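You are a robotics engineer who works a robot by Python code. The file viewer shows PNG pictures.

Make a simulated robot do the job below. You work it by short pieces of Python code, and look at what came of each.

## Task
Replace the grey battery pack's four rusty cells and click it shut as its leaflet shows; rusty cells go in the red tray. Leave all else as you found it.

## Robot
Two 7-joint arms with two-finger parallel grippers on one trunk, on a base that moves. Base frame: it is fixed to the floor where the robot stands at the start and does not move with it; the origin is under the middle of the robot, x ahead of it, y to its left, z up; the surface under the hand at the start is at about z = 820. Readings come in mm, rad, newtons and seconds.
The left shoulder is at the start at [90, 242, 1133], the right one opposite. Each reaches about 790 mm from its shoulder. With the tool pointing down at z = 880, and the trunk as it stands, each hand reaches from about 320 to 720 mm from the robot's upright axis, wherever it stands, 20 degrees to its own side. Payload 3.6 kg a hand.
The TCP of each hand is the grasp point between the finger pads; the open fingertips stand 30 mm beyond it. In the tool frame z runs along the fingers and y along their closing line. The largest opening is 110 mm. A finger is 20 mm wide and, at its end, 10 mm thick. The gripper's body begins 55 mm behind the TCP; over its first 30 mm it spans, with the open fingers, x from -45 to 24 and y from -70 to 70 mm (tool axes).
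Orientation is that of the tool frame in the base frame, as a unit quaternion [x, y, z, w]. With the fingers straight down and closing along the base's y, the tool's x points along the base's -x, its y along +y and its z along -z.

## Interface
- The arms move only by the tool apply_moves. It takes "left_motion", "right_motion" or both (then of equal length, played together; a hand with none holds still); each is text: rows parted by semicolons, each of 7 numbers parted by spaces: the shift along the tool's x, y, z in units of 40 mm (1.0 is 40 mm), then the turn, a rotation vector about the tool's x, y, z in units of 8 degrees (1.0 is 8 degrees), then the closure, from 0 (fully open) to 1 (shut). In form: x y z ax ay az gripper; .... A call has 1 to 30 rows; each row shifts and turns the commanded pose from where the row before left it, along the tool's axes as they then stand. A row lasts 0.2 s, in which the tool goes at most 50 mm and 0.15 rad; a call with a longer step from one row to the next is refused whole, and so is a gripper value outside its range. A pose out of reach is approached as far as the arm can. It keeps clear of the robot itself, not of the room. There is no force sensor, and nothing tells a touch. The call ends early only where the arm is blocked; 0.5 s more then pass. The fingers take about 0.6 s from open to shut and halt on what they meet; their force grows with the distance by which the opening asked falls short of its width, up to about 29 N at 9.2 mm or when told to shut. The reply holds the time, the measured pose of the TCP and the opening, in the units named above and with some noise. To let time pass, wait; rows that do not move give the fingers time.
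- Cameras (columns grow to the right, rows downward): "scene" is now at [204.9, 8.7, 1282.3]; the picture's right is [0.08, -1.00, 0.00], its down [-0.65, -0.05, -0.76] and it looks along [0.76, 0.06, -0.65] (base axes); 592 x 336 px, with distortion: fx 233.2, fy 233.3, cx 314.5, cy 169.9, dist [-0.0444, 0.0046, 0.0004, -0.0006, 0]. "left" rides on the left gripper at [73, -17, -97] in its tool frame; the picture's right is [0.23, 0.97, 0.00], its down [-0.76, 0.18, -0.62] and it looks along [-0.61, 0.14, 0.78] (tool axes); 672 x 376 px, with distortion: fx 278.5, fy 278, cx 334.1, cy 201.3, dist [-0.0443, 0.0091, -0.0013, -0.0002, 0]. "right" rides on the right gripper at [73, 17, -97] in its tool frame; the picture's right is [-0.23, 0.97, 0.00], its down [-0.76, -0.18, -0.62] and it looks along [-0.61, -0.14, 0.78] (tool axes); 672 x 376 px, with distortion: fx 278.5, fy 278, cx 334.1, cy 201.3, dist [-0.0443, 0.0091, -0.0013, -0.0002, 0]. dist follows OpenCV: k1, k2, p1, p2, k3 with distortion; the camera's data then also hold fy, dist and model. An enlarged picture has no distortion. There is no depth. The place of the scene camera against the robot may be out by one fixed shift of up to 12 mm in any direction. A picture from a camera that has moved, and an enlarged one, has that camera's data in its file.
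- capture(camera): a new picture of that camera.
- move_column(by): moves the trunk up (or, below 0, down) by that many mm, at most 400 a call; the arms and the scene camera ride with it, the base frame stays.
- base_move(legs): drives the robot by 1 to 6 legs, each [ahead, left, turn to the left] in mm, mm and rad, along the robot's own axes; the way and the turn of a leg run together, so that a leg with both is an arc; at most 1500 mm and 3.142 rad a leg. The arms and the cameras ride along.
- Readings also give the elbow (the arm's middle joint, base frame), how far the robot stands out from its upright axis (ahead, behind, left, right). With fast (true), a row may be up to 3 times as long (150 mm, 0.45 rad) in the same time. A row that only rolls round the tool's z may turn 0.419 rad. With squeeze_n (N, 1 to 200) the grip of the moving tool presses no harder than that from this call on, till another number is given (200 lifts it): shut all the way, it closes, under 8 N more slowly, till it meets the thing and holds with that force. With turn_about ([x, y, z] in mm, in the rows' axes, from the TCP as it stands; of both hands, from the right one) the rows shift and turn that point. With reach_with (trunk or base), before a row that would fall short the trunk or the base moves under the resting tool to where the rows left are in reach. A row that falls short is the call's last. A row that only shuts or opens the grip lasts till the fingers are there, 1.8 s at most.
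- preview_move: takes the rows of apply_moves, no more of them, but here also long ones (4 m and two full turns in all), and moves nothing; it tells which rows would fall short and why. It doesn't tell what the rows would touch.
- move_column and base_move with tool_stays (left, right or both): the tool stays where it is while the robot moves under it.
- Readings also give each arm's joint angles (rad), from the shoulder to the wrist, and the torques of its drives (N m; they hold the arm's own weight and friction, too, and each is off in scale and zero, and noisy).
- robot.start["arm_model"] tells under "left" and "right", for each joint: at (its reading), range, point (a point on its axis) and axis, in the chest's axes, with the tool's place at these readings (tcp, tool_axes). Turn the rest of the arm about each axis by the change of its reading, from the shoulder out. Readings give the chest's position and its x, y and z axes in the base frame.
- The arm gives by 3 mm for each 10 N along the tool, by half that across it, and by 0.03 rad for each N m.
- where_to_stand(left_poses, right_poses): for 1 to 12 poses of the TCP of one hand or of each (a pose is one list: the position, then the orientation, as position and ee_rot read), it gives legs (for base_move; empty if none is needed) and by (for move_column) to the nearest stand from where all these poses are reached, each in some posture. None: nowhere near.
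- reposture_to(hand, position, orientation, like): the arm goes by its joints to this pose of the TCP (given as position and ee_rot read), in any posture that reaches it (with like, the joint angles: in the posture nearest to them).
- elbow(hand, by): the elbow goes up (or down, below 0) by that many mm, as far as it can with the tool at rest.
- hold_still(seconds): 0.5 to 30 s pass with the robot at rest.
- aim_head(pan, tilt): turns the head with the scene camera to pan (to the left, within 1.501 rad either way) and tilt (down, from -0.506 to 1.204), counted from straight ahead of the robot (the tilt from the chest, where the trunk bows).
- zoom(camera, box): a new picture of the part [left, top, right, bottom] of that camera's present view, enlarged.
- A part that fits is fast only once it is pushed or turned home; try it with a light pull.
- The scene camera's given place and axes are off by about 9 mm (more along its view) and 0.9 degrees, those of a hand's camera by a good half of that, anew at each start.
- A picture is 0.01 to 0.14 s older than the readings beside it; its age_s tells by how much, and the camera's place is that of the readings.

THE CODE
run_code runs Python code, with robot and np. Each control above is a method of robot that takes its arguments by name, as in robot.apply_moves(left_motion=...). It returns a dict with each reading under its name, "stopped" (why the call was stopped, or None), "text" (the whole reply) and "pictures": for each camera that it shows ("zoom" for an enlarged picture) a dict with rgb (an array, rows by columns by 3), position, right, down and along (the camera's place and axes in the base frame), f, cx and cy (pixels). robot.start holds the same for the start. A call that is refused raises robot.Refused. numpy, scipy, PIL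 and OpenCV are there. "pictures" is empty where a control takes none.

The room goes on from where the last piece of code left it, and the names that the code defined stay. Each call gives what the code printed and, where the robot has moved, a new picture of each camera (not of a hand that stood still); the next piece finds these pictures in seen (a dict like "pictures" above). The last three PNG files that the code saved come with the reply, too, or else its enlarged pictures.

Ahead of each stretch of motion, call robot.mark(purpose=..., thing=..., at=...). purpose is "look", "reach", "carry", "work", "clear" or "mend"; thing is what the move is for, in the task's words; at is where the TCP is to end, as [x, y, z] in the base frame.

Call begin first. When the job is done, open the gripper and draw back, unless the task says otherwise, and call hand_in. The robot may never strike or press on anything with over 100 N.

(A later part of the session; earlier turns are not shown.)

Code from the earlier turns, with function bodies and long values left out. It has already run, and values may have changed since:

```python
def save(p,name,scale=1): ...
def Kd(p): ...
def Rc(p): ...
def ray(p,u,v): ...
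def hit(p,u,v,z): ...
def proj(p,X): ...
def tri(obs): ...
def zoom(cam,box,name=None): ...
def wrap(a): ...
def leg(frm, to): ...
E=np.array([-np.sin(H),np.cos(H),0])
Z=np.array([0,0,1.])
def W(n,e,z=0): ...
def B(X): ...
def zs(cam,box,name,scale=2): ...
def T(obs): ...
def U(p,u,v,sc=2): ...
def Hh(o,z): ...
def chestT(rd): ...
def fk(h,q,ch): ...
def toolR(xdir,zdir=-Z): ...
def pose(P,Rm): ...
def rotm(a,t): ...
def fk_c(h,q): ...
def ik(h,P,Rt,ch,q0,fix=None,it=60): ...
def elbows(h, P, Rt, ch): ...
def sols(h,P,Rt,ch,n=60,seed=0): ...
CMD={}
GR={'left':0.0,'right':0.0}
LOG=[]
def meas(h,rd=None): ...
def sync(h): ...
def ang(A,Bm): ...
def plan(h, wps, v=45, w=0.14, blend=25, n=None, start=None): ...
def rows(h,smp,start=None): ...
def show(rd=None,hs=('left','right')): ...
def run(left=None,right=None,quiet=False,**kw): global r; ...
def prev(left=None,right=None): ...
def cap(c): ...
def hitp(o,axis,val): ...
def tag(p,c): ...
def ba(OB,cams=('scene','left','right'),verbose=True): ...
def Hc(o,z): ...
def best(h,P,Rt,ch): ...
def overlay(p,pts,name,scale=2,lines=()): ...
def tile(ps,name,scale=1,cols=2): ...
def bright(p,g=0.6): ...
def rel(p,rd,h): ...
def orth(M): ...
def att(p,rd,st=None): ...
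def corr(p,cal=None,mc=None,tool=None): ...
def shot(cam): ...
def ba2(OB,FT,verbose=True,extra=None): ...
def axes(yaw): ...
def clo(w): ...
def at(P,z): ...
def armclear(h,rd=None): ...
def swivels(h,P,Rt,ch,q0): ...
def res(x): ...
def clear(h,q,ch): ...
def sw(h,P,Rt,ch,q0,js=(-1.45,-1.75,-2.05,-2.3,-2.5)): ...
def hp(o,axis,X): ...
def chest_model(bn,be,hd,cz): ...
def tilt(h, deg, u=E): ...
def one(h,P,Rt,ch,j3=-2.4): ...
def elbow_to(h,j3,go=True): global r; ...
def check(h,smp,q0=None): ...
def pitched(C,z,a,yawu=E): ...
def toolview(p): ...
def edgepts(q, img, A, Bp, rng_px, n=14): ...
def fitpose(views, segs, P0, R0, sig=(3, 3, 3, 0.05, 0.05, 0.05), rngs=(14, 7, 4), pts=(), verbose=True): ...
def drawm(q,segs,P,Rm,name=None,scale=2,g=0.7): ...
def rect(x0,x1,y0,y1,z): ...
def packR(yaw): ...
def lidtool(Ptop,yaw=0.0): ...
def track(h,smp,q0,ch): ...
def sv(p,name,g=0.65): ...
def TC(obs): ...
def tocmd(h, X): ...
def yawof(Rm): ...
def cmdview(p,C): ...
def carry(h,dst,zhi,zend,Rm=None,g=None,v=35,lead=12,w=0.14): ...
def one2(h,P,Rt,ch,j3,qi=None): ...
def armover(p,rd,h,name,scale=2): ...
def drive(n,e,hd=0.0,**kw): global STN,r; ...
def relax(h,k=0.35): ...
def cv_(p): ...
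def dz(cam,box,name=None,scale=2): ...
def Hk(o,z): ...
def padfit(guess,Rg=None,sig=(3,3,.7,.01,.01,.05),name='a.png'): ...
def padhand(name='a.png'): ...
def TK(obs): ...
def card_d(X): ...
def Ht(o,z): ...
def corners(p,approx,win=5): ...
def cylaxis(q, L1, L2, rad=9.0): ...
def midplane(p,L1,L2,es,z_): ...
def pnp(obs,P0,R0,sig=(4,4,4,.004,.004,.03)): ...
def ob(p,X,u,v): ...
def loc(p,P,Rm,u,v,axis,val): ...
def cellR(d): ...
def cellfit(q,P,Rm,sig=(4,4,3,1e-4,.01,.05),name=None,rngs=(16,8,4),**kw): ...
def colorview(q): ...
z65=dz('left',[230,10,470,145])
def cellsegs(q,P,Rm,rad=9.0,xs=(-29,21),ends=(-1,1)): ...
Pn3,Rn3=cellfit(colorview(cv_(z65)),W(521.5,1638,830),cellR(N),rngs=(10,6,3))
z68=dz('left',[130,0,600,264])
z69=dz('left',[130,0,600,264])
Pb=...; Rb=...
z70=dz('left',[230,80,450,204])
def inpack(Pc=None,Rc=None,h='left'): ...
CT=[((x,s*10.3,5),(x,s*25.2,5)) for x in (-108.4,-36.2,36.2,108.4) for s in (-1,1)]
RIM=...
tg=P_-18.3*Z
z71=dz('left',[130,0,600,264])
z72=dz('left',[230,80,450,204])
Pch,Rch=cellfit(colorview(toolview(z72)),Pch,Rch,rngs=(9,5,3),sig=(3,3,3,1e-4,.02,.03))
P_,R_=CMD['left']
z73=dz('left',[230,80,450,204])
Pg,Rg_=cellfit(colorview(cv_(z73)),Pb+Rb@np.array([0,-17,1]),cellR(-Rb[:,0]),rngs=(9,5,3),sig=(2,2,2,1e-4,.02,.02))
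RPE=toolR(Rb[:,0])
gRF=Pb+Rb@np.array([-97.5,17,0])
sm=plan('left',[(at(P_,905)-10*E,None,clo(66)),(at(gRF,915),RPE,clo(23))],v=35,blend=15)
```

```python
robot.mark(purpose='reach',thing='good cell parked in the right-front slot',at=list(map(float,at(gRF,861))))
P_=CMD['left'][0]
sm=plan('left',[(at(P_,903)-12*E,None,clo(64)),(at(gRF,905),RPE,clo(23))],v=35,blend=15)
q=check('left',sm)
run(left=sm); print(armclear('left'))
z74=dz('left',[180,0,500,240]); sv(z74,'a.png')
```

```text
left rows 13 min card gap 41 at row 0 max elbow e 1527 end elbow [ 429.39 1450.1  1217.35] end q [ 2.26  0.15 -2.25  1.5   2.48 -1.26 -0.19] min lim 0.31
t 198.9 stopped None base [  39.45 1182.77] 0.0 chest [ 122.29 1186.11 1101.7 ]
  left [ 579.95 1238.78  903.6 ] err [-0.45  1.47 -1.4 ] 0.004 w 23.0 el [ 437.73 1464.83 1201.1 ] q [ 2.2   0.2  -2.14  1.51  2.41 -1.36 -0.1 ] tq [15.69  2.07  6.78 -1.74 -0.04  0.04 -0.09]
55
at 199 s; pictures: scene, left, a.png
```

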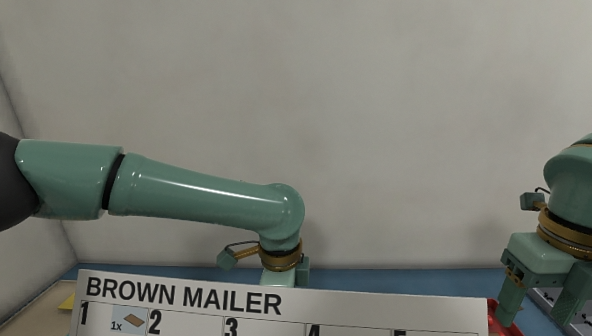

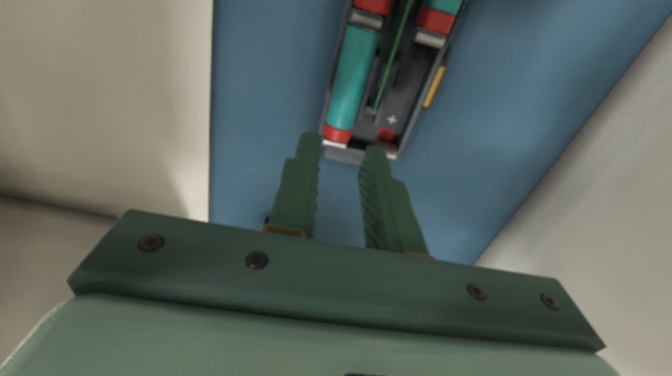

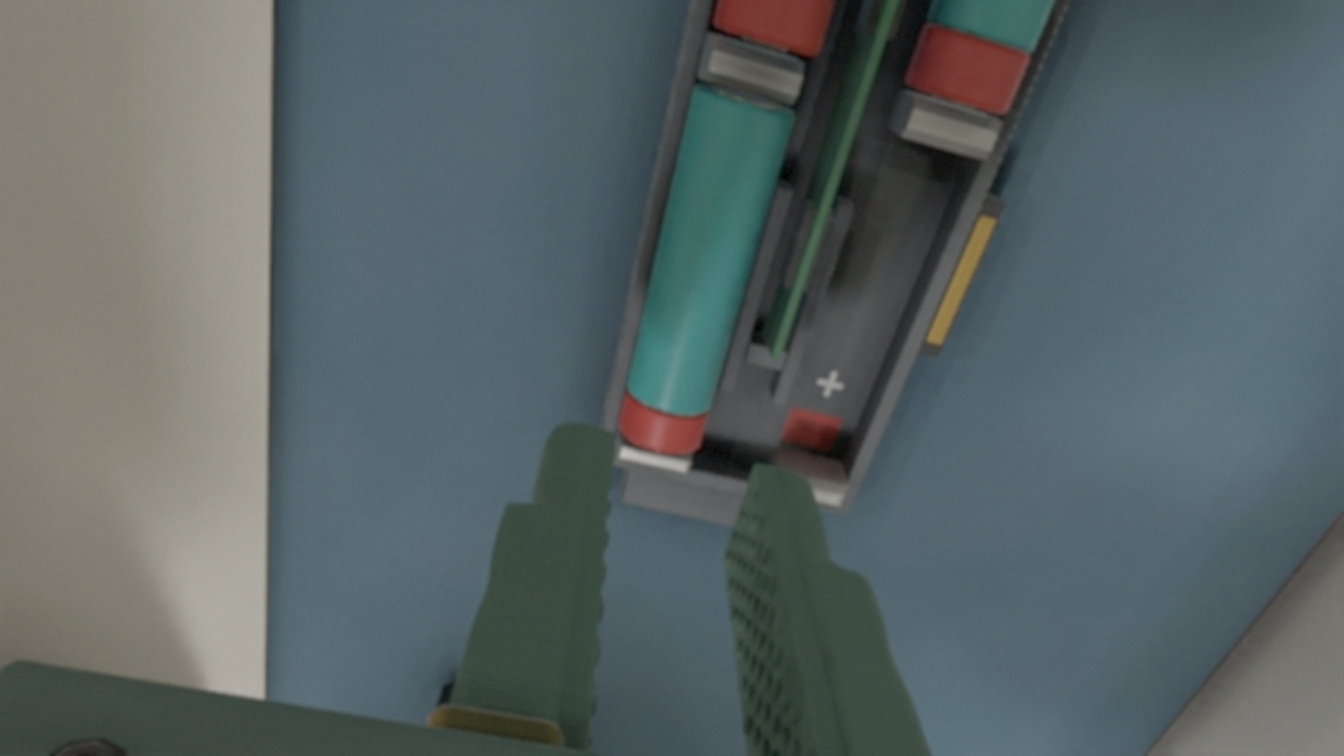

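```python
elbow_to('left',-2.38)
z74=dz('left',[180,0,500,240]); q=cv_(z74)
Pg,Rg_=cellfit(colorview(q),Pb+Rb@np.array([-72.3,17,2]),cellR(-Rb[:,0]),rngs=(14,7,3),sig=(3,3,1.5,1e-4,.005,.02),name='b.png',ends=(1,)); print('good cell',B(Pg),Rb.T@(Pg-Pb),Rb.T@Rg_[:,0])
gp=Pg+25.2*Rg_[:,0]; print(B(gp))
sm=plan('left',[(at(gp,876),)],v=15); check('left',sm)
run(left=sm); print(armclear('left'))
z75=dz('left',[200,0,480,210]); sv(z75,'a.png')
```

```text
left elbow by 39 [ 2.35  0.08 -2.38  1.51  2.61 -1.15 -0.3 ] (np.float64(65.58006380957981), array([ 420.25, 1431.7 , 1238.03]))
t 199.9 stopped None base [  39.45 1182.77] 0.0 chest [ 121.53 1185.7  1103.9 ]
  left [ 579.99 1239.09  903.8 ] err [-0.41  1.78 -1.2 ] 0.004 w 23.0 el [ 420.52 1435.71 1238.1 ] q [ 2.33  0.09 -2.37  1.5   2.59 -1.16 -0.29] tq [15.78  2.61  5.9  -2.72  0.08 -0.11 -0.08]
clear 65
fit n 67 med 0.17 dx [-0.08 -0.02  0.2 ] deg [-0.   -0.    0.03]
good cell [ 579.95 1272.47  840.6 ] [-62.35  17.98  11.4 ] [-1.   -0.01  0.  ]
[ 579.72 1247.27  840.6 ]
left rows 3 min card gap 47 at row 2 max elbow e 1453 end elbow [ 433.73 1452.74 1205.61] end q [ 2.22  0.15 -2.3   1.52  2.43 -1.18 -0.21] min lim 0.24
t 200.9 stopped None base [  39.45 1182.77] 0.0 chest [ 121.58 1185.57 1104.  ]
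  left [ 580.45 1248.31  876.9 ] err [0.73 1.04 0.9 ] 0.004 w 23.0 el [ 432.61 1449.2  1214.5 ] q [ 2.24  0.14 -2.32  1.51  2.45 -1.16 -0.23] tq [15.3   1.3   6.11 -2.66  0.11 -0.08 -0.13]
48
at 201 s; pictures: scene, left, b.png, a.png
```

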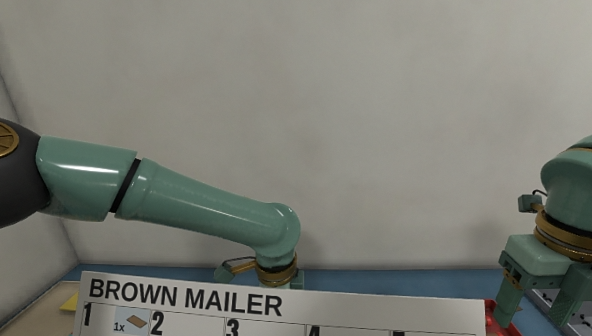

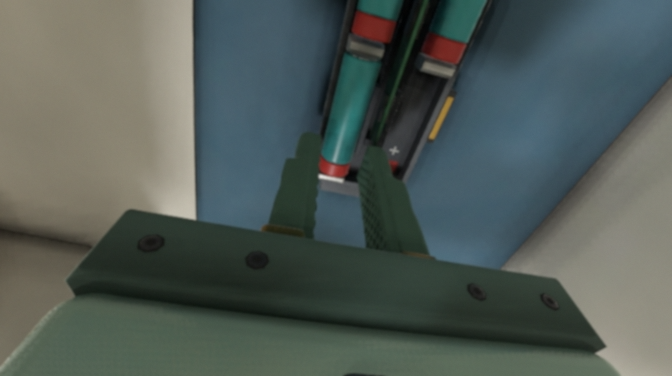

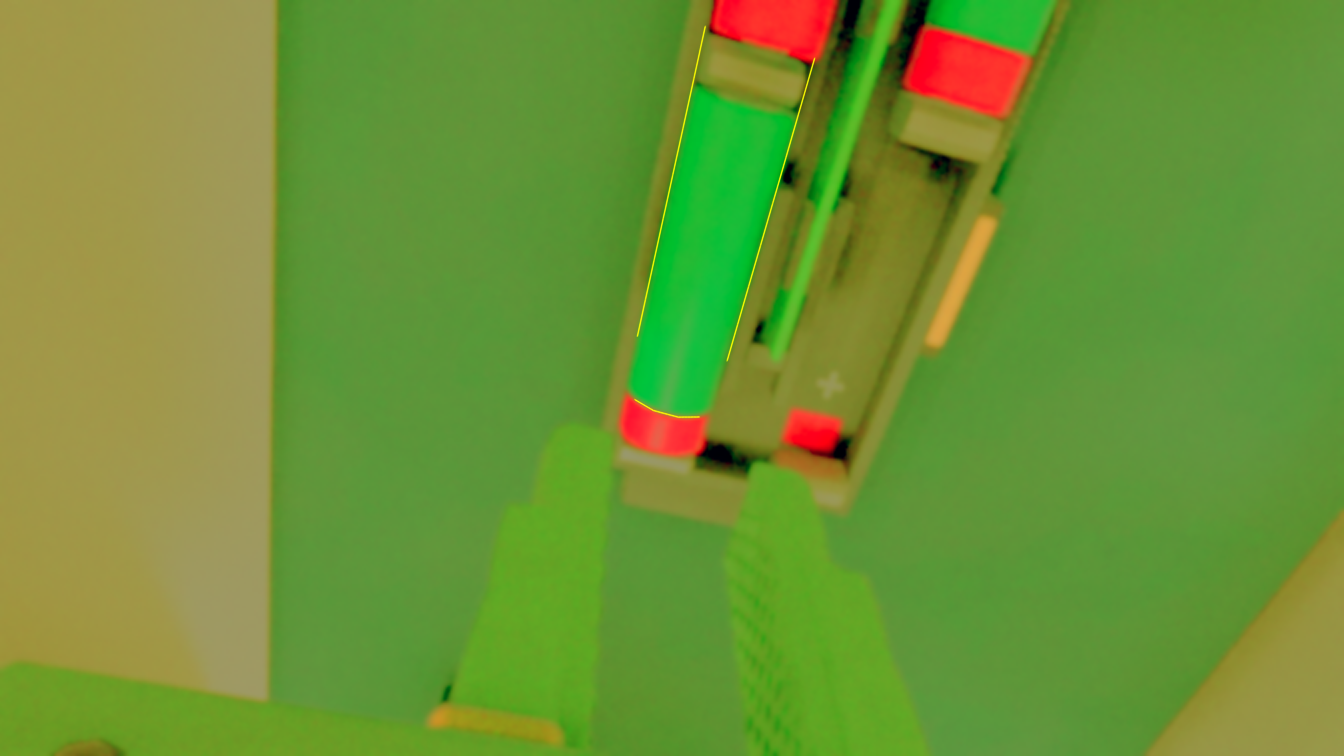

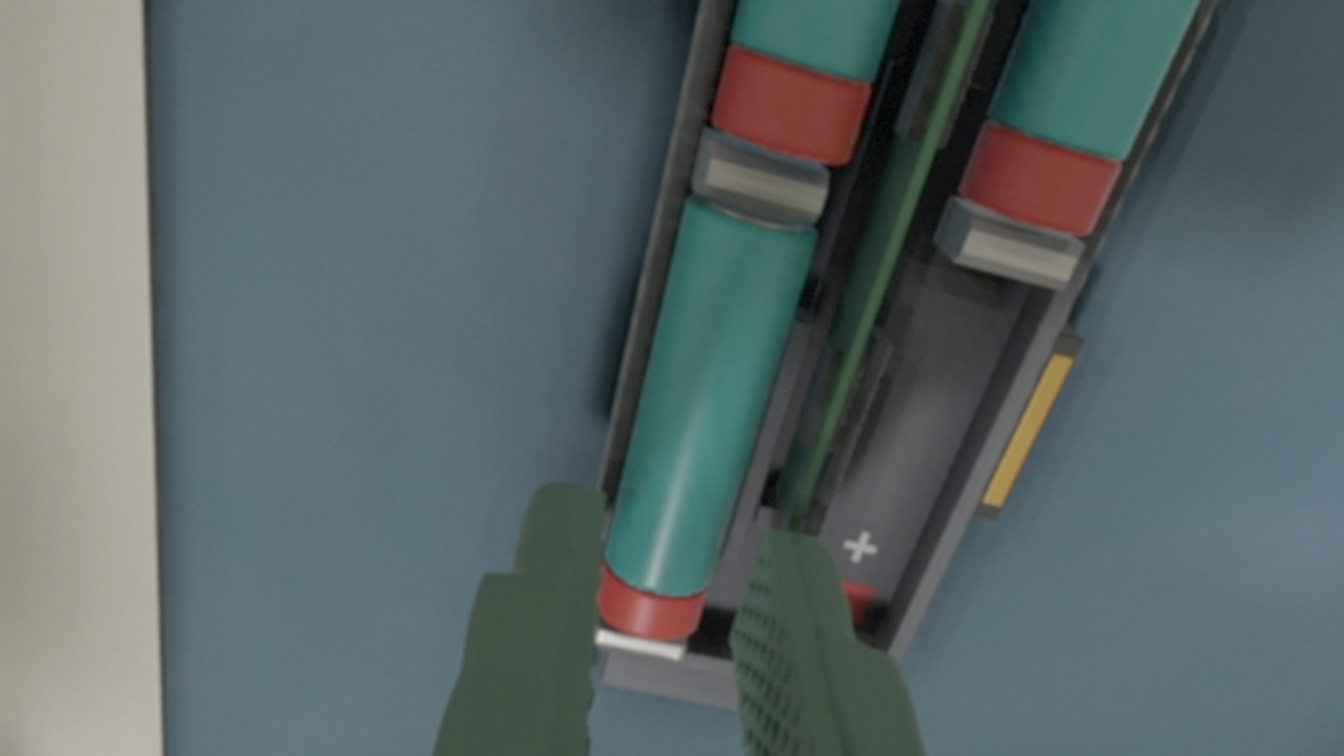

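```python
Pb,Rb=pnp([ob(z75,(-36.2,25.2,5),709,174),ob(z75,(-36.2,10.3,5),824,198),ob(z75,(-36.2,-10.3,5),966,243),ob(z75,(-36.2,-25.2,5),1075,266),ob(z75,(-88.2,-17.1,-9),860,547),ob(z75,(-108.4,25.2,5),597,636),ob(z75,(-108.4,10.3,5),684,652)],Pb,Rb,sig=(4,4,4,.004,.004,.01))
def cellsegs(q,P,Rm,rad=9.0,xs=(-29,21),ends=(-1,1),band=False):
    o=Rm.T@(np.array(q['position'])-P); d=np.hypot(o[1],o[2]); f0=np.arctan2(o[2],o[1]); dl=np.arccos(rad/d)
    pt=lambda x,f,rr=rad:(x,rr*np.cos(f),rr*np.sin(f))
    S=[(pt(xs[0],f),pt(xs[1],f)) for f in (f0-dl,f0+dl)]
    for s in ends:
        c=f0 if s*o[0]<32.5 else f0+np.pi; xe=31.5 if s>0 else -32.4
        fs=c+np.linspace(-.9,.9,4)
        S+=[(pt(xe,a,rad-.6),pt(xe,b,rad-.6)) for a,b in zip(fs,fs[1:])]
    if band:
        fs=f0+np.linspace(-.9,.9,4); S+=[(pt(XBAND,a),pt(XBAND,b)) for a,b in zip(fs,fs[1:])]
    return S
# where the red band begins, from the earlier close picture
q=cv_(z65); o,w_=ray(q,*U(z65,912,345)[1:]); o=Rn3.T@(o-Pn3); w_=Rn3.T@w_
t=min(np.roots([w_[1:]@w_[1:],2*o[1:]@w_[1:],o[1:]@o[1:]-81])); XBAND=float((o+t*w_)[0]); print('band',XBAND)
q=cv_(z75)
Pg,Rg_=cellfit(colorview(q),Pb+Rb@np.array([-72.3,17.5,1]),cellR(-Rb[:,0]),rngs=(8,5,3),sig=(2,2,1,1e-4,.005,.02),ends=(1,),band=True,xs=(-29,15)); print('good cell',B(Pg),Rb.T@(Pg-Pb),Rb.T@Rg_[:,0])
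im=drawm(q,CT+RIM,Pb,Rb); 
drawm(q,CT+RIM+[tuple(Rb.T@(Pg+Rg_@np.array(a)-Pb) for a in s) for s in cellsegs(q,Pg,Rg_,band=True)],Pb,Rb,'a.png')
print(Rb.T@(CMD['left'][0]-30*Z-Pb))
```

```text
pnp [ 598.47 1334.    830.42] yaw 0.64 tilt [-0.07 -0.04] res [ 0.6 -1.8 -1.1  1.1  2.  -1.5 -1.   0.9 -0.1 -0.8  0.9  0.3 -0.5  0.5]
band 22.48105820902853
fit n 110 med 0.26 dx [-0.07 -0.01  0.12] deg [0.   0.02 0.01]
good cell [ 578.56 1265.53  838.68] [-68.68  19.13   8.35] [-1.    0.   -0.03]
[-86.92  17.74  15.69]
at 201 s; pictures: a.png
```

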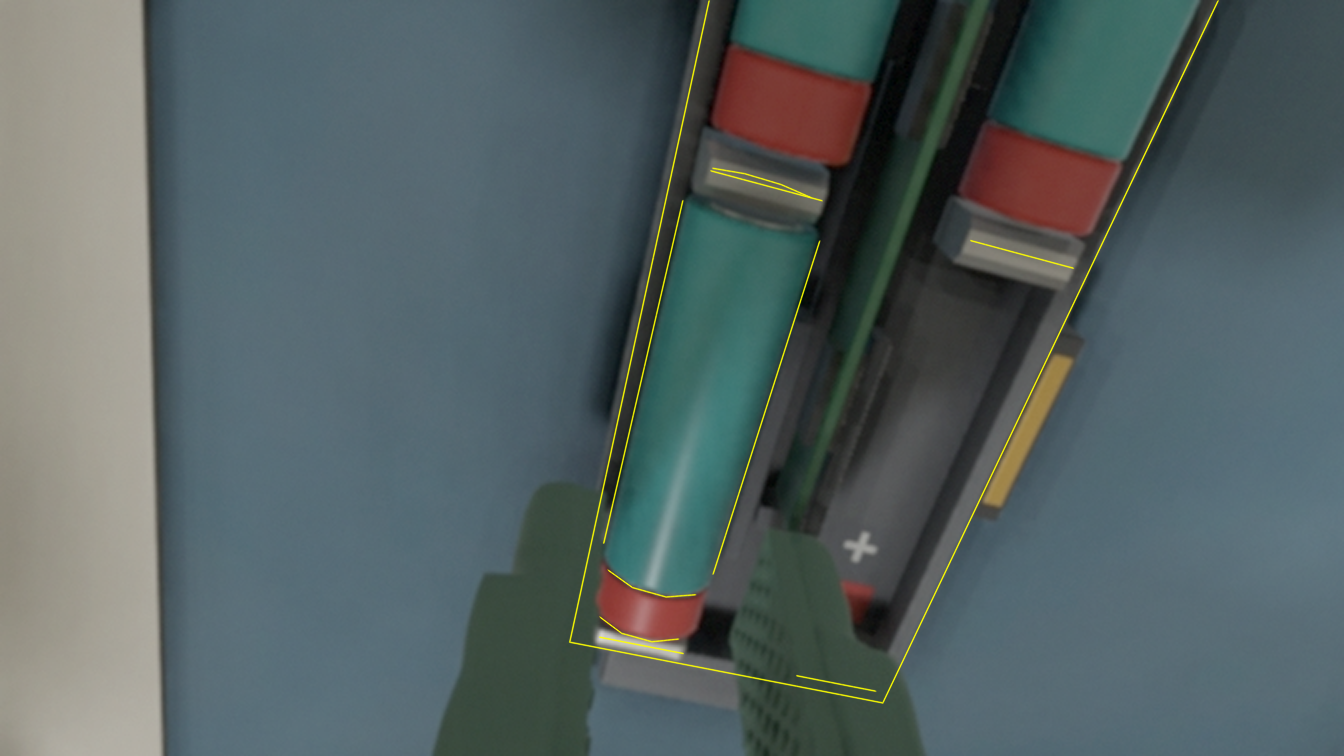

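```python
def cell_y(p,L1,L2,xs,z_=1.0):
    q=cv_(p); f=lambda L:[U(p,*x)[1:] for x in L]
    X,dv,ns,o=cylaxis(q,f(L1),f(L2)); m=Rb.T@(ns[0]-ns[1]); o_=Rb.T@(o-Pb); out=[]
    for x in xs:
        y=(m@o_-m[0]*x-m[2]*z_)/m[1]; out.append((x,round(float(y),2),'r',round(float((Pb+Rb@[x,y,z_]-o)@ns[0]),2)))
    return out
print(cell_y(z75,[(687,212),(606,555)],[(816,240),(711,578)],[-45,-97]))
yc=cell_y(z75,[(687,212),(606,555)],[(816,240),(711,578)],[-97])[0][1]
gp=Pb+Rb@np.array([-97.5,yc,31.2]); print(B(gp))
sm=plan('left',[(at(gp,873),toolR(Rb[:,0])),(gp,)],v=7,blend=2); check('left',sm)
run(left=sm); print(armclear('left'))
z76=dz('left',[200,0,480,210]); drawm(cv_(z76),CT+RIM,Pb,Rb,'a.png')
```

```text
[(-45, 17.71, 'r', 8.86), (-97, 17.86, 'r', 8.98)]
[ 579.45 1236.68  861.5 ]
left rows 5 min card gap 36 at row 4 max elbow e 1451 end elbow [ 440.75 1450.85 1185.28] end q [ 2.15  0.15 -2.24  1.49  2.36 -1.21 -0.15] min lim 0.27
t 202.2 stopped None base [  39.45 1182.77] 0.0 chest [ 122.66 1184.82 1104.3 ]
  left [ 579.94 1236.23  862.4 ] err [ 0.49 -0.45  0.9 ] 0.003 w 23.0 el [ 442.08 1456.61 1183.7 ] q [ 2.13  0.16 -2.2   1.49  2.34 -1.25 -0.12] tq [16.    1.69  6.67 -1.46  0.01  0.08 -0.11]
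35
at 202 s; pictures: scene, left, a.png
```

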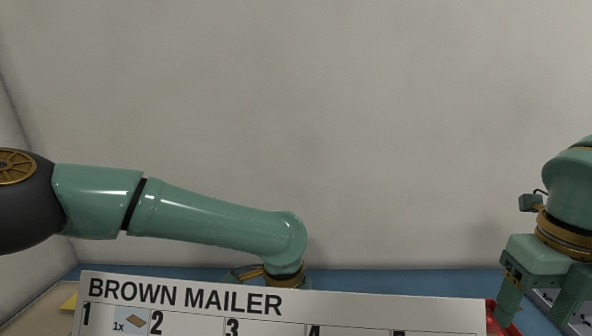

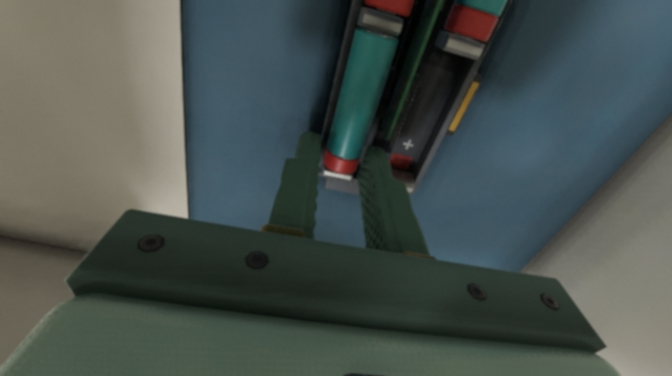

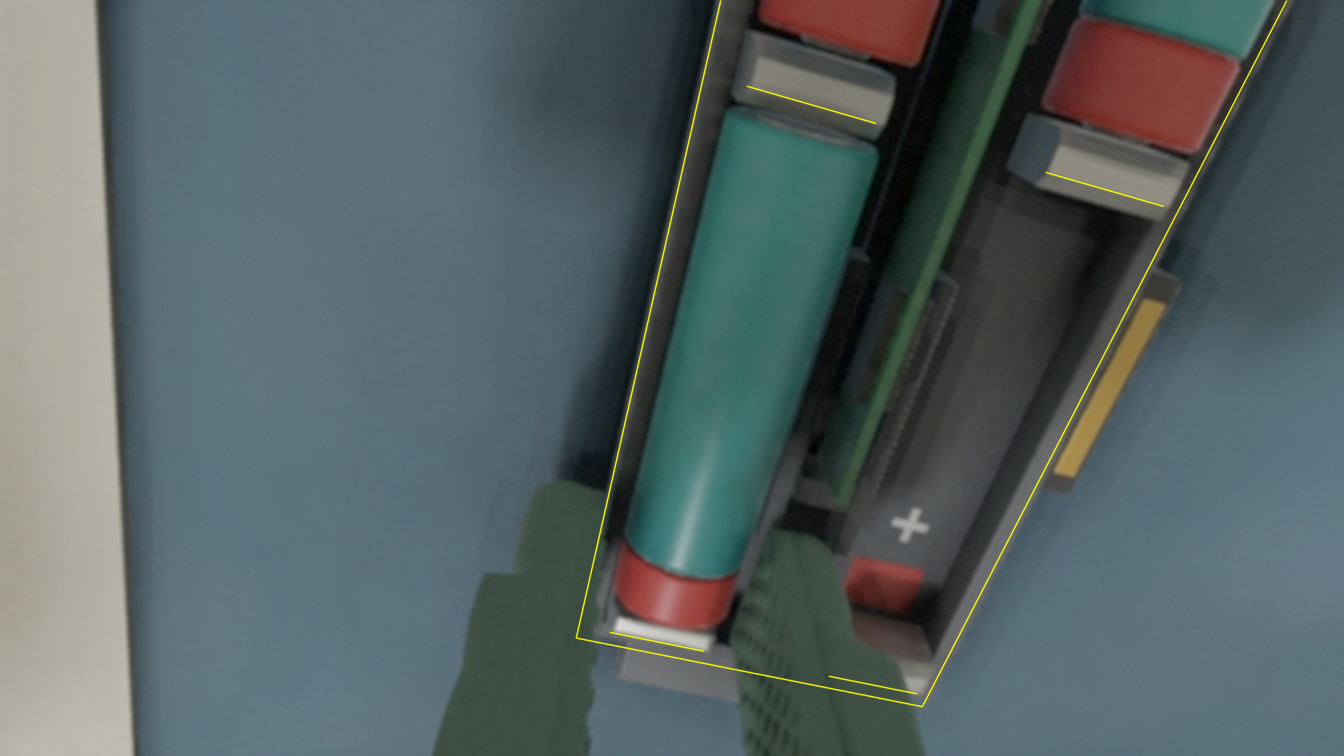

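```python
Pb,Rb=pnp([ob(z76,(-36.2,25.2,5),753,77),ob(z76,(-36.2,10.3,5),885,112),ob(z76,(-36.2,-10.3,5),1052,163),ob(z76,(-36.2,-25.2,5),1172,194),ob(z76,(-88.2,-17.1,-9),910,524),ob(z76,(-108.4,25.2,5),616,626),ob(z76,(-108.4,10.3,5),710,645)],Pb,Rb,sig=(4,4,4,.004,.004,.01))
print('tips',Rb.T@(CMD['left'][0]-30*Z-Pb))
print(cell_y(z76,[(722,125),(626,532)],[(876,165),(740,560)],[-45,-97]))
```

```text
pnp [ 598.84 1335.1   830.04] yaw 0.34 tilt [-0.03 -0.02] res [ 0.2 -0.3 -1.1  0.5  0.8 -0.9 -0.1  0.4 -1.3  0.2  0.3  0.1  0.2 -0.1]
tips [-98.53  18.81   1.64]
[(-45, 17.74, 'r', 9.17), (-97, 18.07, 'r', 8.7)]
at 202 s; pictures: none, as the robot has not moved
```

```python
P_,R_=CMD['left']; P1=P_+Rb@np.array([0,-0.6,-1.4])
run(left=[(P1,R_,GR['left']),(P1,R_,1.0)],squeeze_n=25)
z77=dz('left',[200,0,480,210]); drawm(cv_(z77),CT+RIM,Pb,Rb,'a.png')
```

```text
t 207.4 stopped None base [  39.45 1182.77] 0.0 chest [ 122.21 1184.82 1104.1 ]
  left [ 579.9  1236.14  862.3 ] err [-0.16 -0.54  2.19] 0.003 w 20.3 el [ 440.54 1458.47 1175.8 ] q [ 2.11  0.18 -2.17  1.49  2.32 -1.28 -0.1 ] tq [14.49  1.59  5.67 -2.05 -0.25 -0.15 -0.12]
at 208 s; pictures: scene, a.png
```

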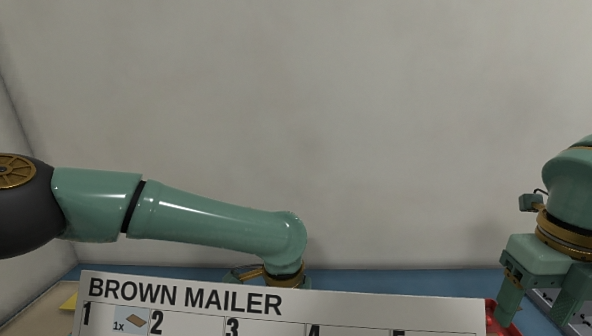

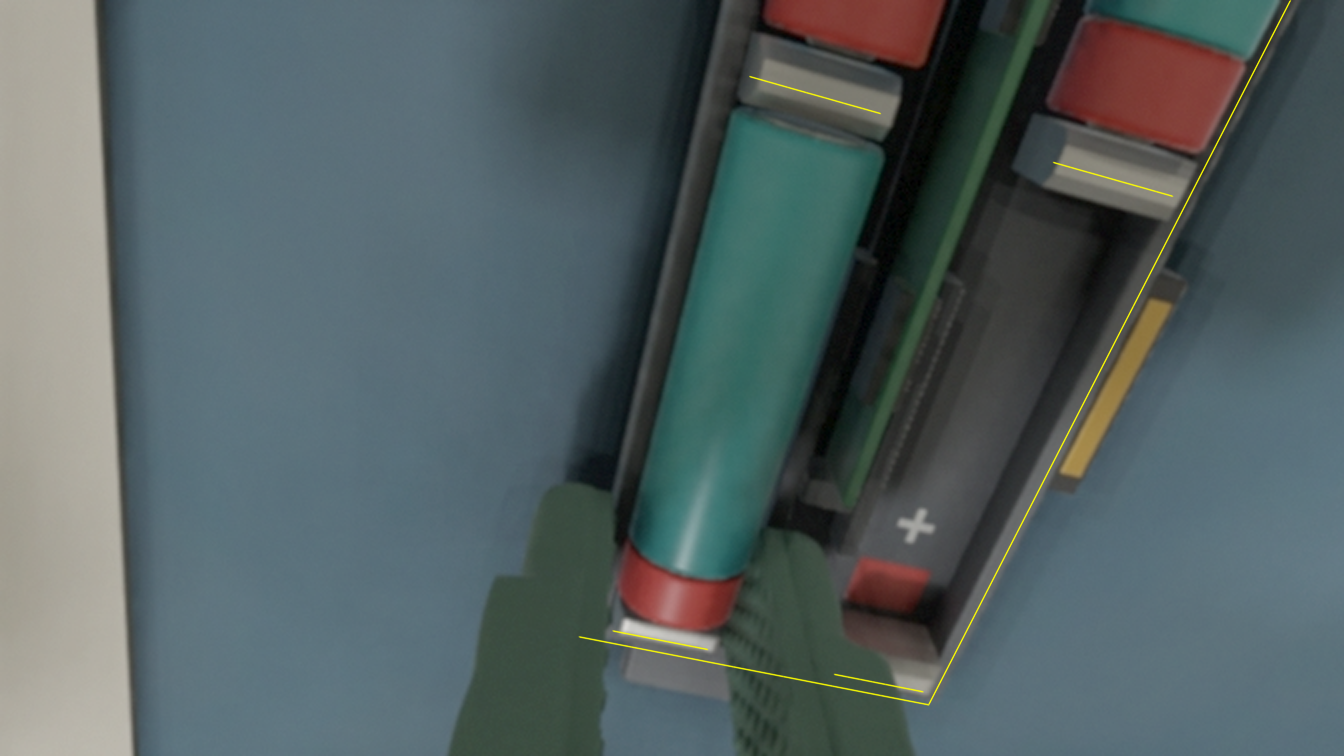

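```python
robot.mark(purpose='mend',thing='good cell parked in the right-front slot',at=list(map(float,at(CMD['left'][0],863.5))))
P_,R_=CMD['left']; P1=at(P_,863.8)+Rb@np.array([0,-0.4,0])
run(left=[(P_,R_,clo(24)),(P1,R_,clo(24)),(P1,R_,clo(24))])
z78=dz('left',[200,0,480,210]); drawm(cv_(z78),CT+RIM,Pb,Rb,'a.png')
```

```text
t 208.7 stopped None base [  39.45 1182.77] 0.0 chest [ 122.39 1184.95 1104.1 ]
  left [ 579.39 1236.94  864.1 ] err [-1.06  0.26  0.3 ] 0.003 w 24.2 el [ 440.38 1456.76 1179.2 ] q [ 2.12  0.18 -2.17  1.49  2.32 -1.29 -0.1 ] tq [15.27  1.38  6.89 -1.76  0.06 -0.01 -0.13]
at 209 s; pictures: scene, left, a.png
```

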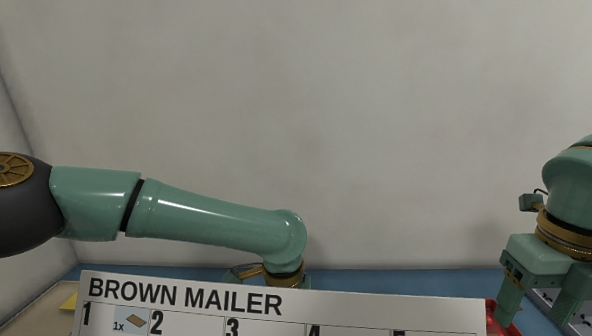

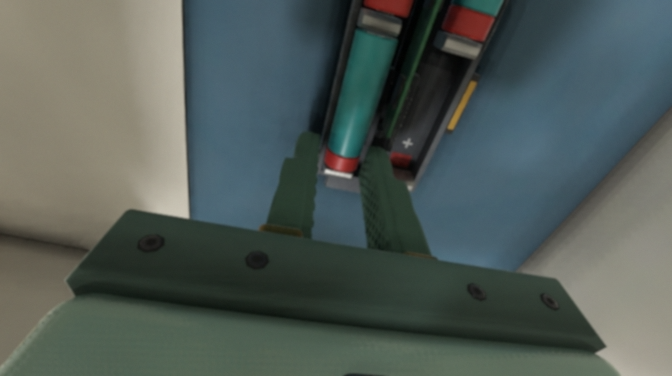

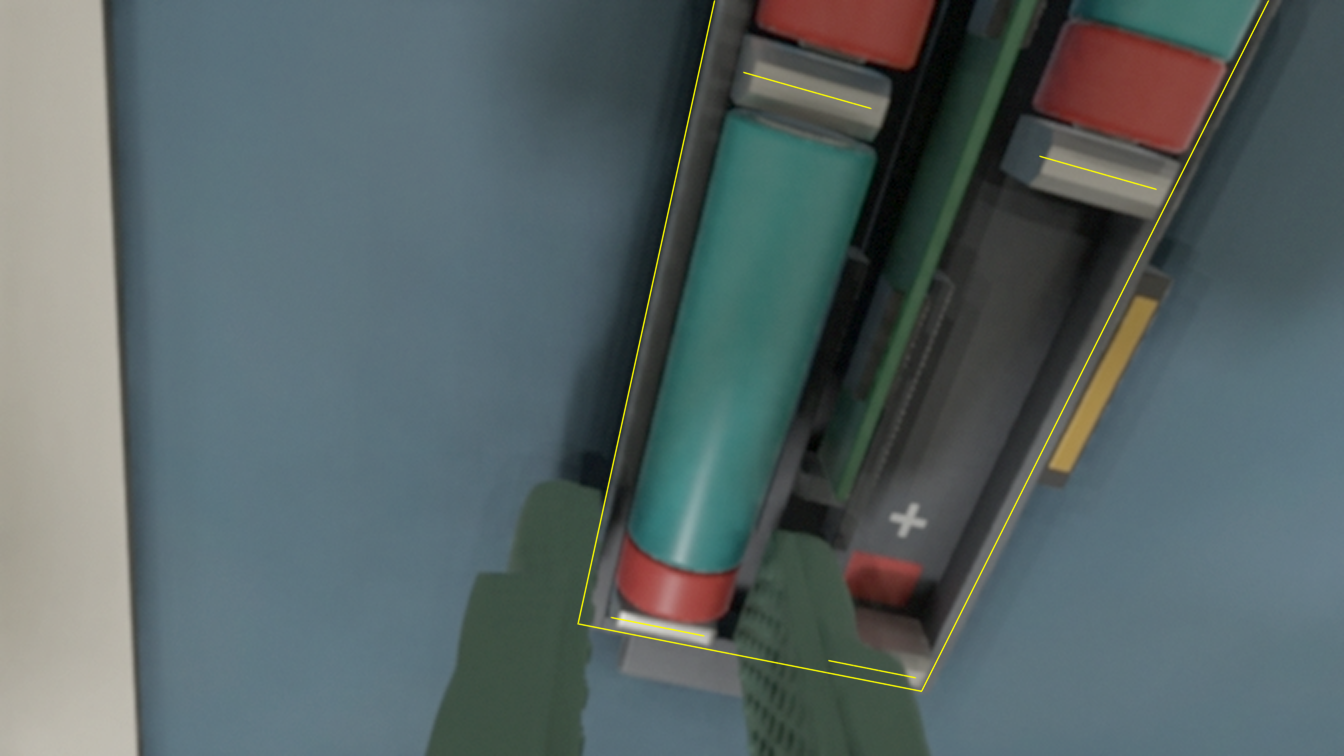

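```python
Pb,Rb=pnp([ob(z78,(-36.2,25.2,5),751,80),ob(z78,(-36.2,10.3,5),881,114),ob(z78,(-36.2,-10.3,5),1045,163),ob(z78,(-36.2,-25.2,5),1163,194),ob(z78,(-88.2,-17.1,-9),908,520),ob(z78,(-108.4,25.2,5),619,619),ob(z78,(-108.4,10.3,5),711,637)],Pb,Rb,sig=(4,4,4,.004,.004,.01))
print('tips',Rb.T@(CMD['left'][0]-30*Z-Pb))
P_,R_=CMD['left']
run(left=[(P_,R_,1.0)],squeeze_n=25)
z79=dz('left',[200,0,480,210]); drawm(cv_(z79),CT+RIM,Pb,Rb,'a.png')
```

```text
pnp [ 600.04 1334.68  829.63] yaw 0.21 tilt [-0.13 -0.04] res [ 0.7 -0.2 -1.   0.5  0.7 -0.6 -0.2  0.1 -1.3 -0.4  0.1  0.2  0.2  0.3]
tips [-98.07  19.2    4.45]
t 209.2 stopped None base [  39.45 1182.77] 0.0 chest [ 122.61 1184.96 1104.1 ]
  left [ 579.93 1236.9   863.7 ] err [-0.52  0.23 -0.1 ] 0.005 w 17.1 el [ 440.38 1456.76 1179.2 ] q [ 2.12  0.18 -2.17  1.49  2.32 -1.29 -0.1 ] tq [15.42  1.36  6.39 -1.    0.15  0.1  -0.06]
at 209 s; pictures: scene, left, a.png
```

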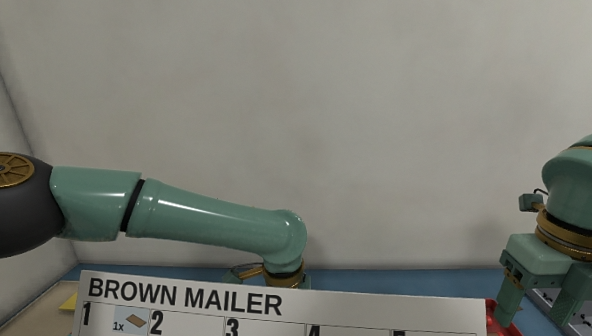

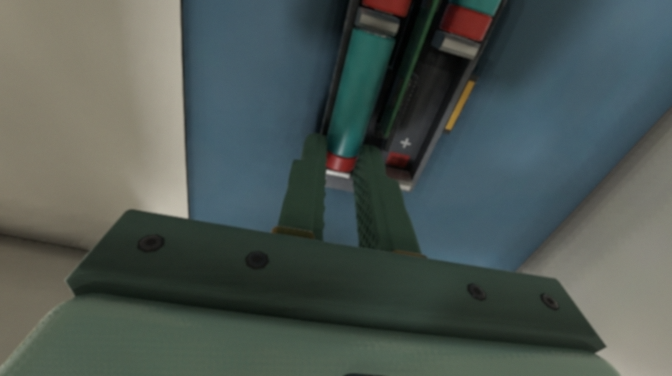

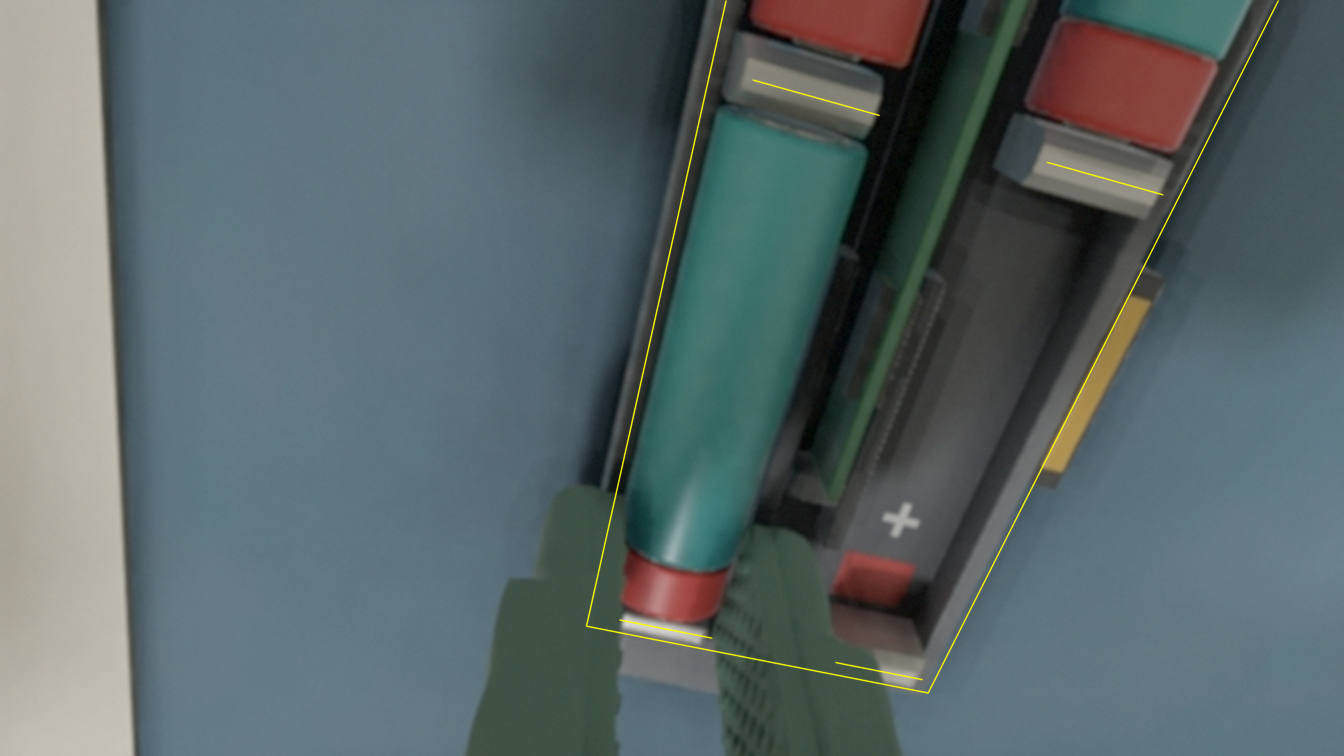

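```python
P_,R_=CMD['left']; dst=P_+Rb@np.array([0,-35.6,0]); GZ=P_[2]
robot.mark(purpose='carry',thing='good cell back into the right-back slot',at=list(map(float,dst)))
sm=plan('left',[(P_+28*Z,),(dst+28*Z,),(dst+17*Z,)],v=12,blend=6); check('left',sm)
run(left=sm); print(armclear('left'))
z80=dz('left',[200,0,480,210]); drawm(cv_(z80),CT+RIM,Pb,Rb,'a.png')
```

```text
left rows 8 min card gap 35 at row 0 max elbow e 1462 end elbow [ 446.16 1447.79 1169.58] end q [ 2.09  0.15 -2.14  1.31  2.4  -1.38 -0.2 ] min lim 0.4
t 211.1 stopped None base [  39.45 1182.77] 0.0 chest [ 121.04 1185.38 1101.1 ]
  left [ 615.66 1237.49  881.3 ] err [-0.4   0.95  0.32] 0.005 w 0.6 el [ 445.66 1456.43 1163.3 ] q [ 2.07  0.17 -2.08  1.31  2.38 -1.43 -0.17] tq [16.9   1.56  6.98 -1.6  -0.01  0.07 -0.06]
32
at 211 s; pictures: scene, left, a.png
```

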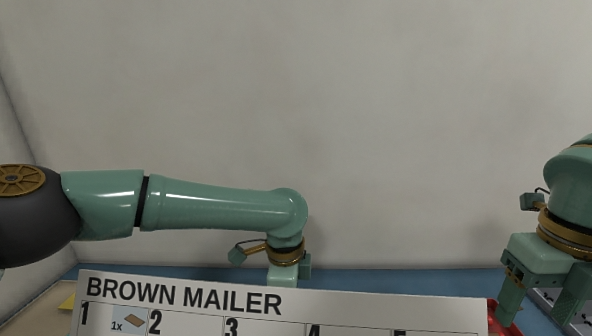

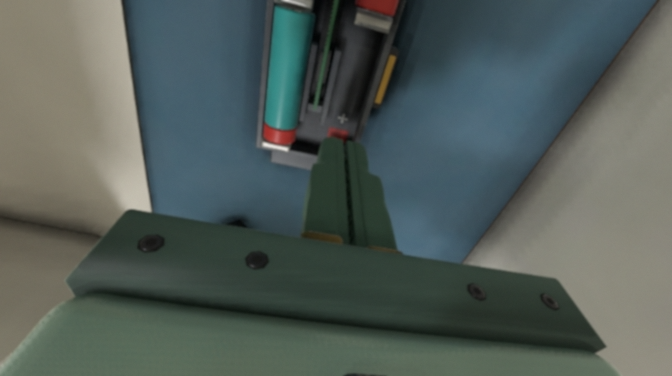

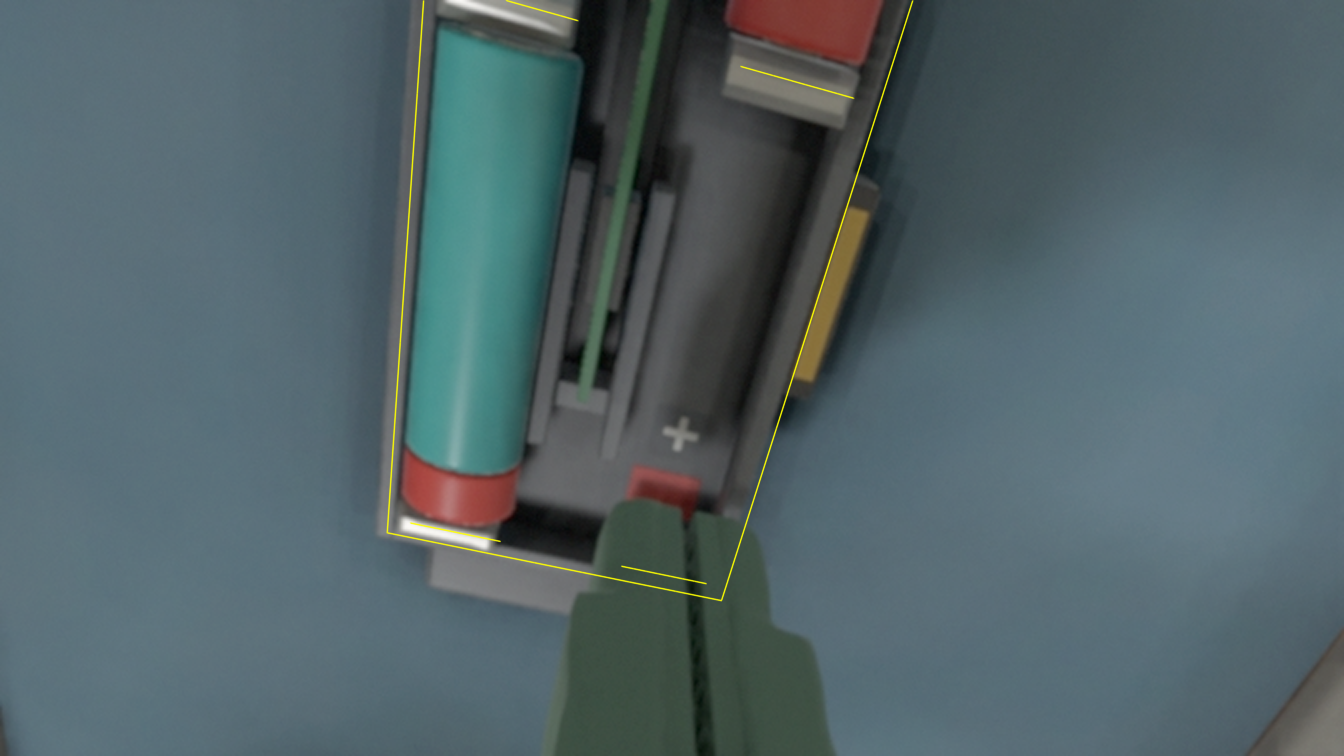

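```python
Pb80,Rb80=pnp([ob(z80,(-36.2,-10.3,5),733,70),ob(z80,(-36.2,-25.2,5),848,98),ob(z80,(-88.2,-17.1,-9),680,434),ob(z80,(-108.4,25.2,5),401,523),ob(z80,(-108.4,10.3,5),490,542),ob(z80,(-113.9,29.7,0),378,534)],Pb,Rb,sig=(4,4,4,.004,.004,.01))
def packview(p,P,Rm):
    q=cv_(p); q=dict(q); q['position']=Rm.T@(np.array(q['position'])-P)
    for k in ('right','down','along'): q[k]=Rm.T@np.array(q[k])
    return q
P69,R69=pnp([ob(z69,(56.5,-17.1,-9),342,326),ob(z69,(-15.9,-17.1,-9),661,399),ob(z69,(-88.2,-17.1,-9),943,463),ob(z69,(113.9,-29.7,0),20,209),ob(z69,(-113.9,-29.7,0),1087,461)],Pb,Rb)
P68,R68=pnp([ob(z68,(56.5,-17.1,-9),371,268),ob(z68,(-15.9,-17.1,-9),647,336),ob(z68,(-88.2,-17.1,-9),894,398),ob(z68,(113.9,-29.7,0),103,158),ob(z68,(-113.9,-29.7,0),1015,392)],Pb,Rb)
v80=packview(z80,Pb80,Rb80); v69=packview(z69,P69,R69); v68=packview(z68,P68,R68)
print('rib end',tri([(v80,*U(z80,610,457)[1:]),(v69,*U(z69,943,517)[1:]),(v68,*U(z68,894,445)[1:])]))
print('rib start',tri([(v80,*U(z80,663,183)[1:]),(v68,*U(z68,763,420)[1:])]))
print('stop',tri([(v80,*U(z80,582,398)[1:]),(v68,*U(z68,861,462)[1:])]))
# history of cross grips in the pack
for rd in LOG:
    for h in ('left','right'):
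        try:
            P,Rm=meas(h,rd); w_=rd[h+'_gripper_width']
            if w_<25 and B(P)[2]<866 and 1200<B(P)[1]<1460: print(rd['time_s'],h,B(P),w_,np.round(B(Rm[:,2]),3))
        except Exception as ex: pass
z81=dz('left',[240,20,400,160]); sv(z81,'a.png')
```

```text
pnp [ 599.43 1334.44  830.51] yaw 0.58 tilt [-0.05  0.01] res [ 0.3 -1.1 -0.5  1.3  0.  -0.6 -0.1  0.4  0.7  0.4 -0.2 -0.3]
pnp [ 598.87 1334.5   829.14] yaw 0.9 tilt [-0.04  0.05] res [-0.   0.4  0.   0.2  0.1  0.3 -0.  -0.3 -0.1 -0.6]
pnp [ 598.46 1334.43  830.3 ] yaw 0.7 tilt [-0.01  0.  ] res [ 0.   0.  -0.1  0.3 -0.2 -0.1  0.  -0.1  0.2 -0.1]
rib end (array([-92.31,  -6.08,  -3.04]), [0.3, 0.2, 0.1])
rib start (array([-51.77,  -5.24,  -0.72]), [0.4, 0.4])
stop (array([-83.54,  -0.01,  -0.23]), [0.5, 0.5])
70.1 right [ 594.38 1202.02  854.8 ] 16.2 [ 0. -0. -1.]
71.2 right [ 594.38 1201.57  855.  ] 16.2 [-0.    0.01 -1.  ]
72.3 right [ 594.38 1202.02  854.8 ] 16.2 [ 0.  0. -1.]
73.8 right [ 594.25 1201.75  854.8 ] 16.1 [ 0. -0. -1.]
135.4 right [ 578.29 1236.03  863.2 ] 17.3 [ 0.  0. -1.]
136.1 right [ 577.88 1236.11  863.1 ] 23.2 [-0. -0. -1.]
141.7 right [ 579.04 1431.09  862.4 ] 17.2 [-0. -0. -1.]
155.7 right [ 614.29 1430.69  863.2 ] 17.2 [-0.  0. -1.]
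202.2 left [ 579.94 1236.23  862.4 ] 23.0 [-0.  0. -1.]
207.4 left [ 579.9  1236.14  862.3 ] 20.3 [-0.  0. -1.]
208.7 left [ 579.39 1236.94  864.1 ] 24.2 [-0.  0. -1.]
209.2 left [ 579.93 1236.9   863.7 ] 17.1 [-0.  0. -1.]
at 211 s; pictures: a.png
```

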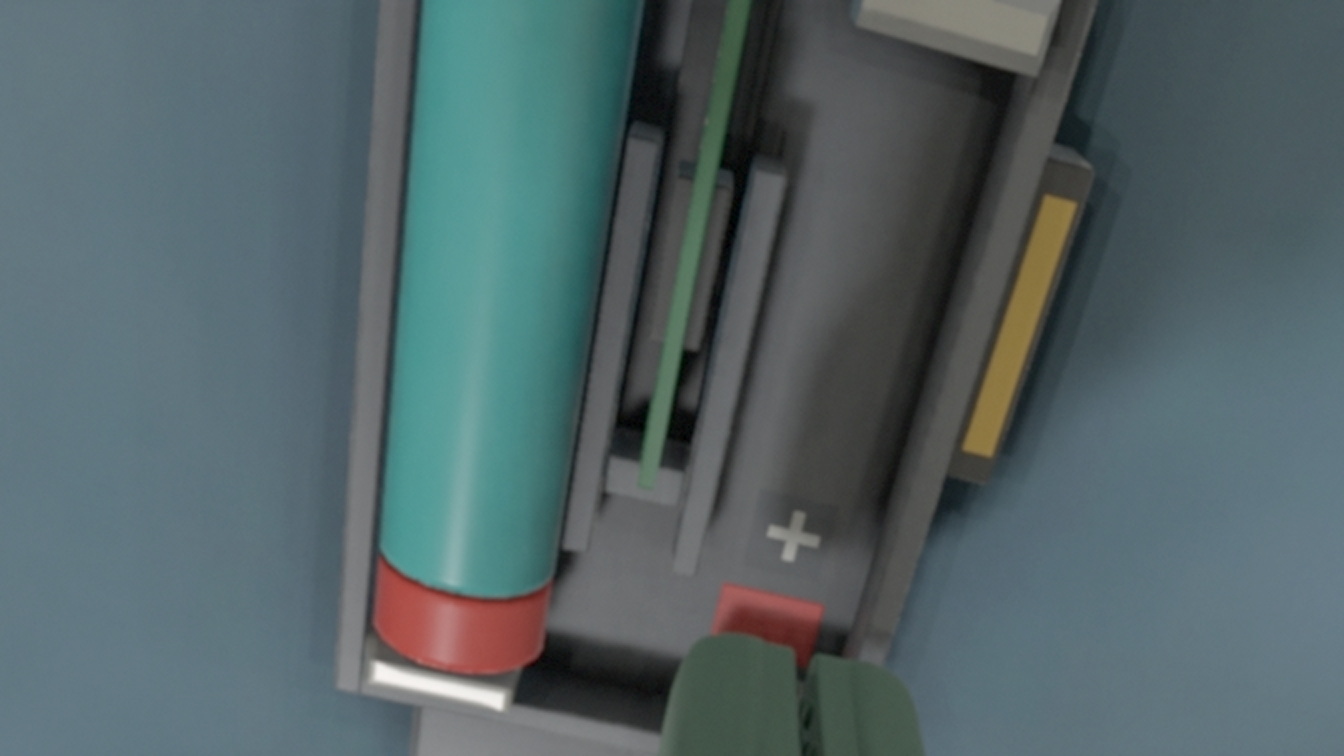

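```python
Pb,Rb=Pb80,Rb80
def rollR(deg): # fingers point down and toward the robot by deg
    a=np.radians(deg); return toolR(Rb[:,0],-np.cos(a)*Z+np.sin(a)*Rb[:,1])
def tip2tcp(X,Rt,L=32): return Pb+Rb@np.array(X,float)-L*Rt[:,2]
def tippos(h='left',L=32): P_,R_=CMD[h]; return Rb.T@(P_+L*R_[:,2]-Pb)
R5=rollR(5); gp=tip2tcp((-98,16.9,-1),R5)
robot.mark(purpose='mend',thing='good cell parked in the right-front slot',at=list(map(float,gp)))
elbow_to('left',-2.42)
hv=tip2tcp((-98,16.9,12),R5)
sm=plan('left',[(hv+7*Z,R5,clo(22)),(hv,R5,clo(22))],v=14,blend=5); check('left',sm)
run(left=sm,squeeze_n=25); print(armclear('left'))
z82=dz('left',[200,0,480,210]); drawm(cv_(z82),CT+RIM,Pb,Rb,'a.png')
```

```text
left elbow by 47 [ 2.25  0.02 -2.42  1.31  2.66 -1.18 -0.41] (np.float64(60.470031015859476), array([ 432.27, 1413.58, 1207.36]))
t 212.0 stopped None base [  39.36 1182.81] 0.0 chest [ 120.36 1186.05 1105.4 ]
  left [ 614.81 1237.35  882.  ] err [-1.24  0.8   1.02] 0.003 w 0.6 el [ 436.82 1420.71 1205.4 ] q [ 2.21  0.04 -2.38  1.31  2.61 -1.2  -0.37] tq [16.43  2.48  5.64 -2.87 -0.01  0.02 -0.08]
clear 59
left rows 4 min card gap 43 at row 3 max elbow e 1446 end elbow [ 441.49 1445.81 1181.25] end q [ 2.13  0.14 -2.21  1.38  2.51 -1.34 -0.22] min lim 0.26
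t 213.3 stopped None base [  39.45 1182.77] 0.0 chest [ 121.75 1185.93 1105.1 ]
  left [ 584.95 1236.03  874.9 ] err [ 0.69 -0.54  0.77] 0.002 w 22.4 el [ 440.36 1441.11 1189.1 ] q [ 2.16  0.12 -2.25  1.38  2.55 -1.31 -0.24] tq [15.34  1.2   6.31 -2.59  0.07  0.06 -0.06]
48
at 213 s; pictures: scene, left, a.png
```

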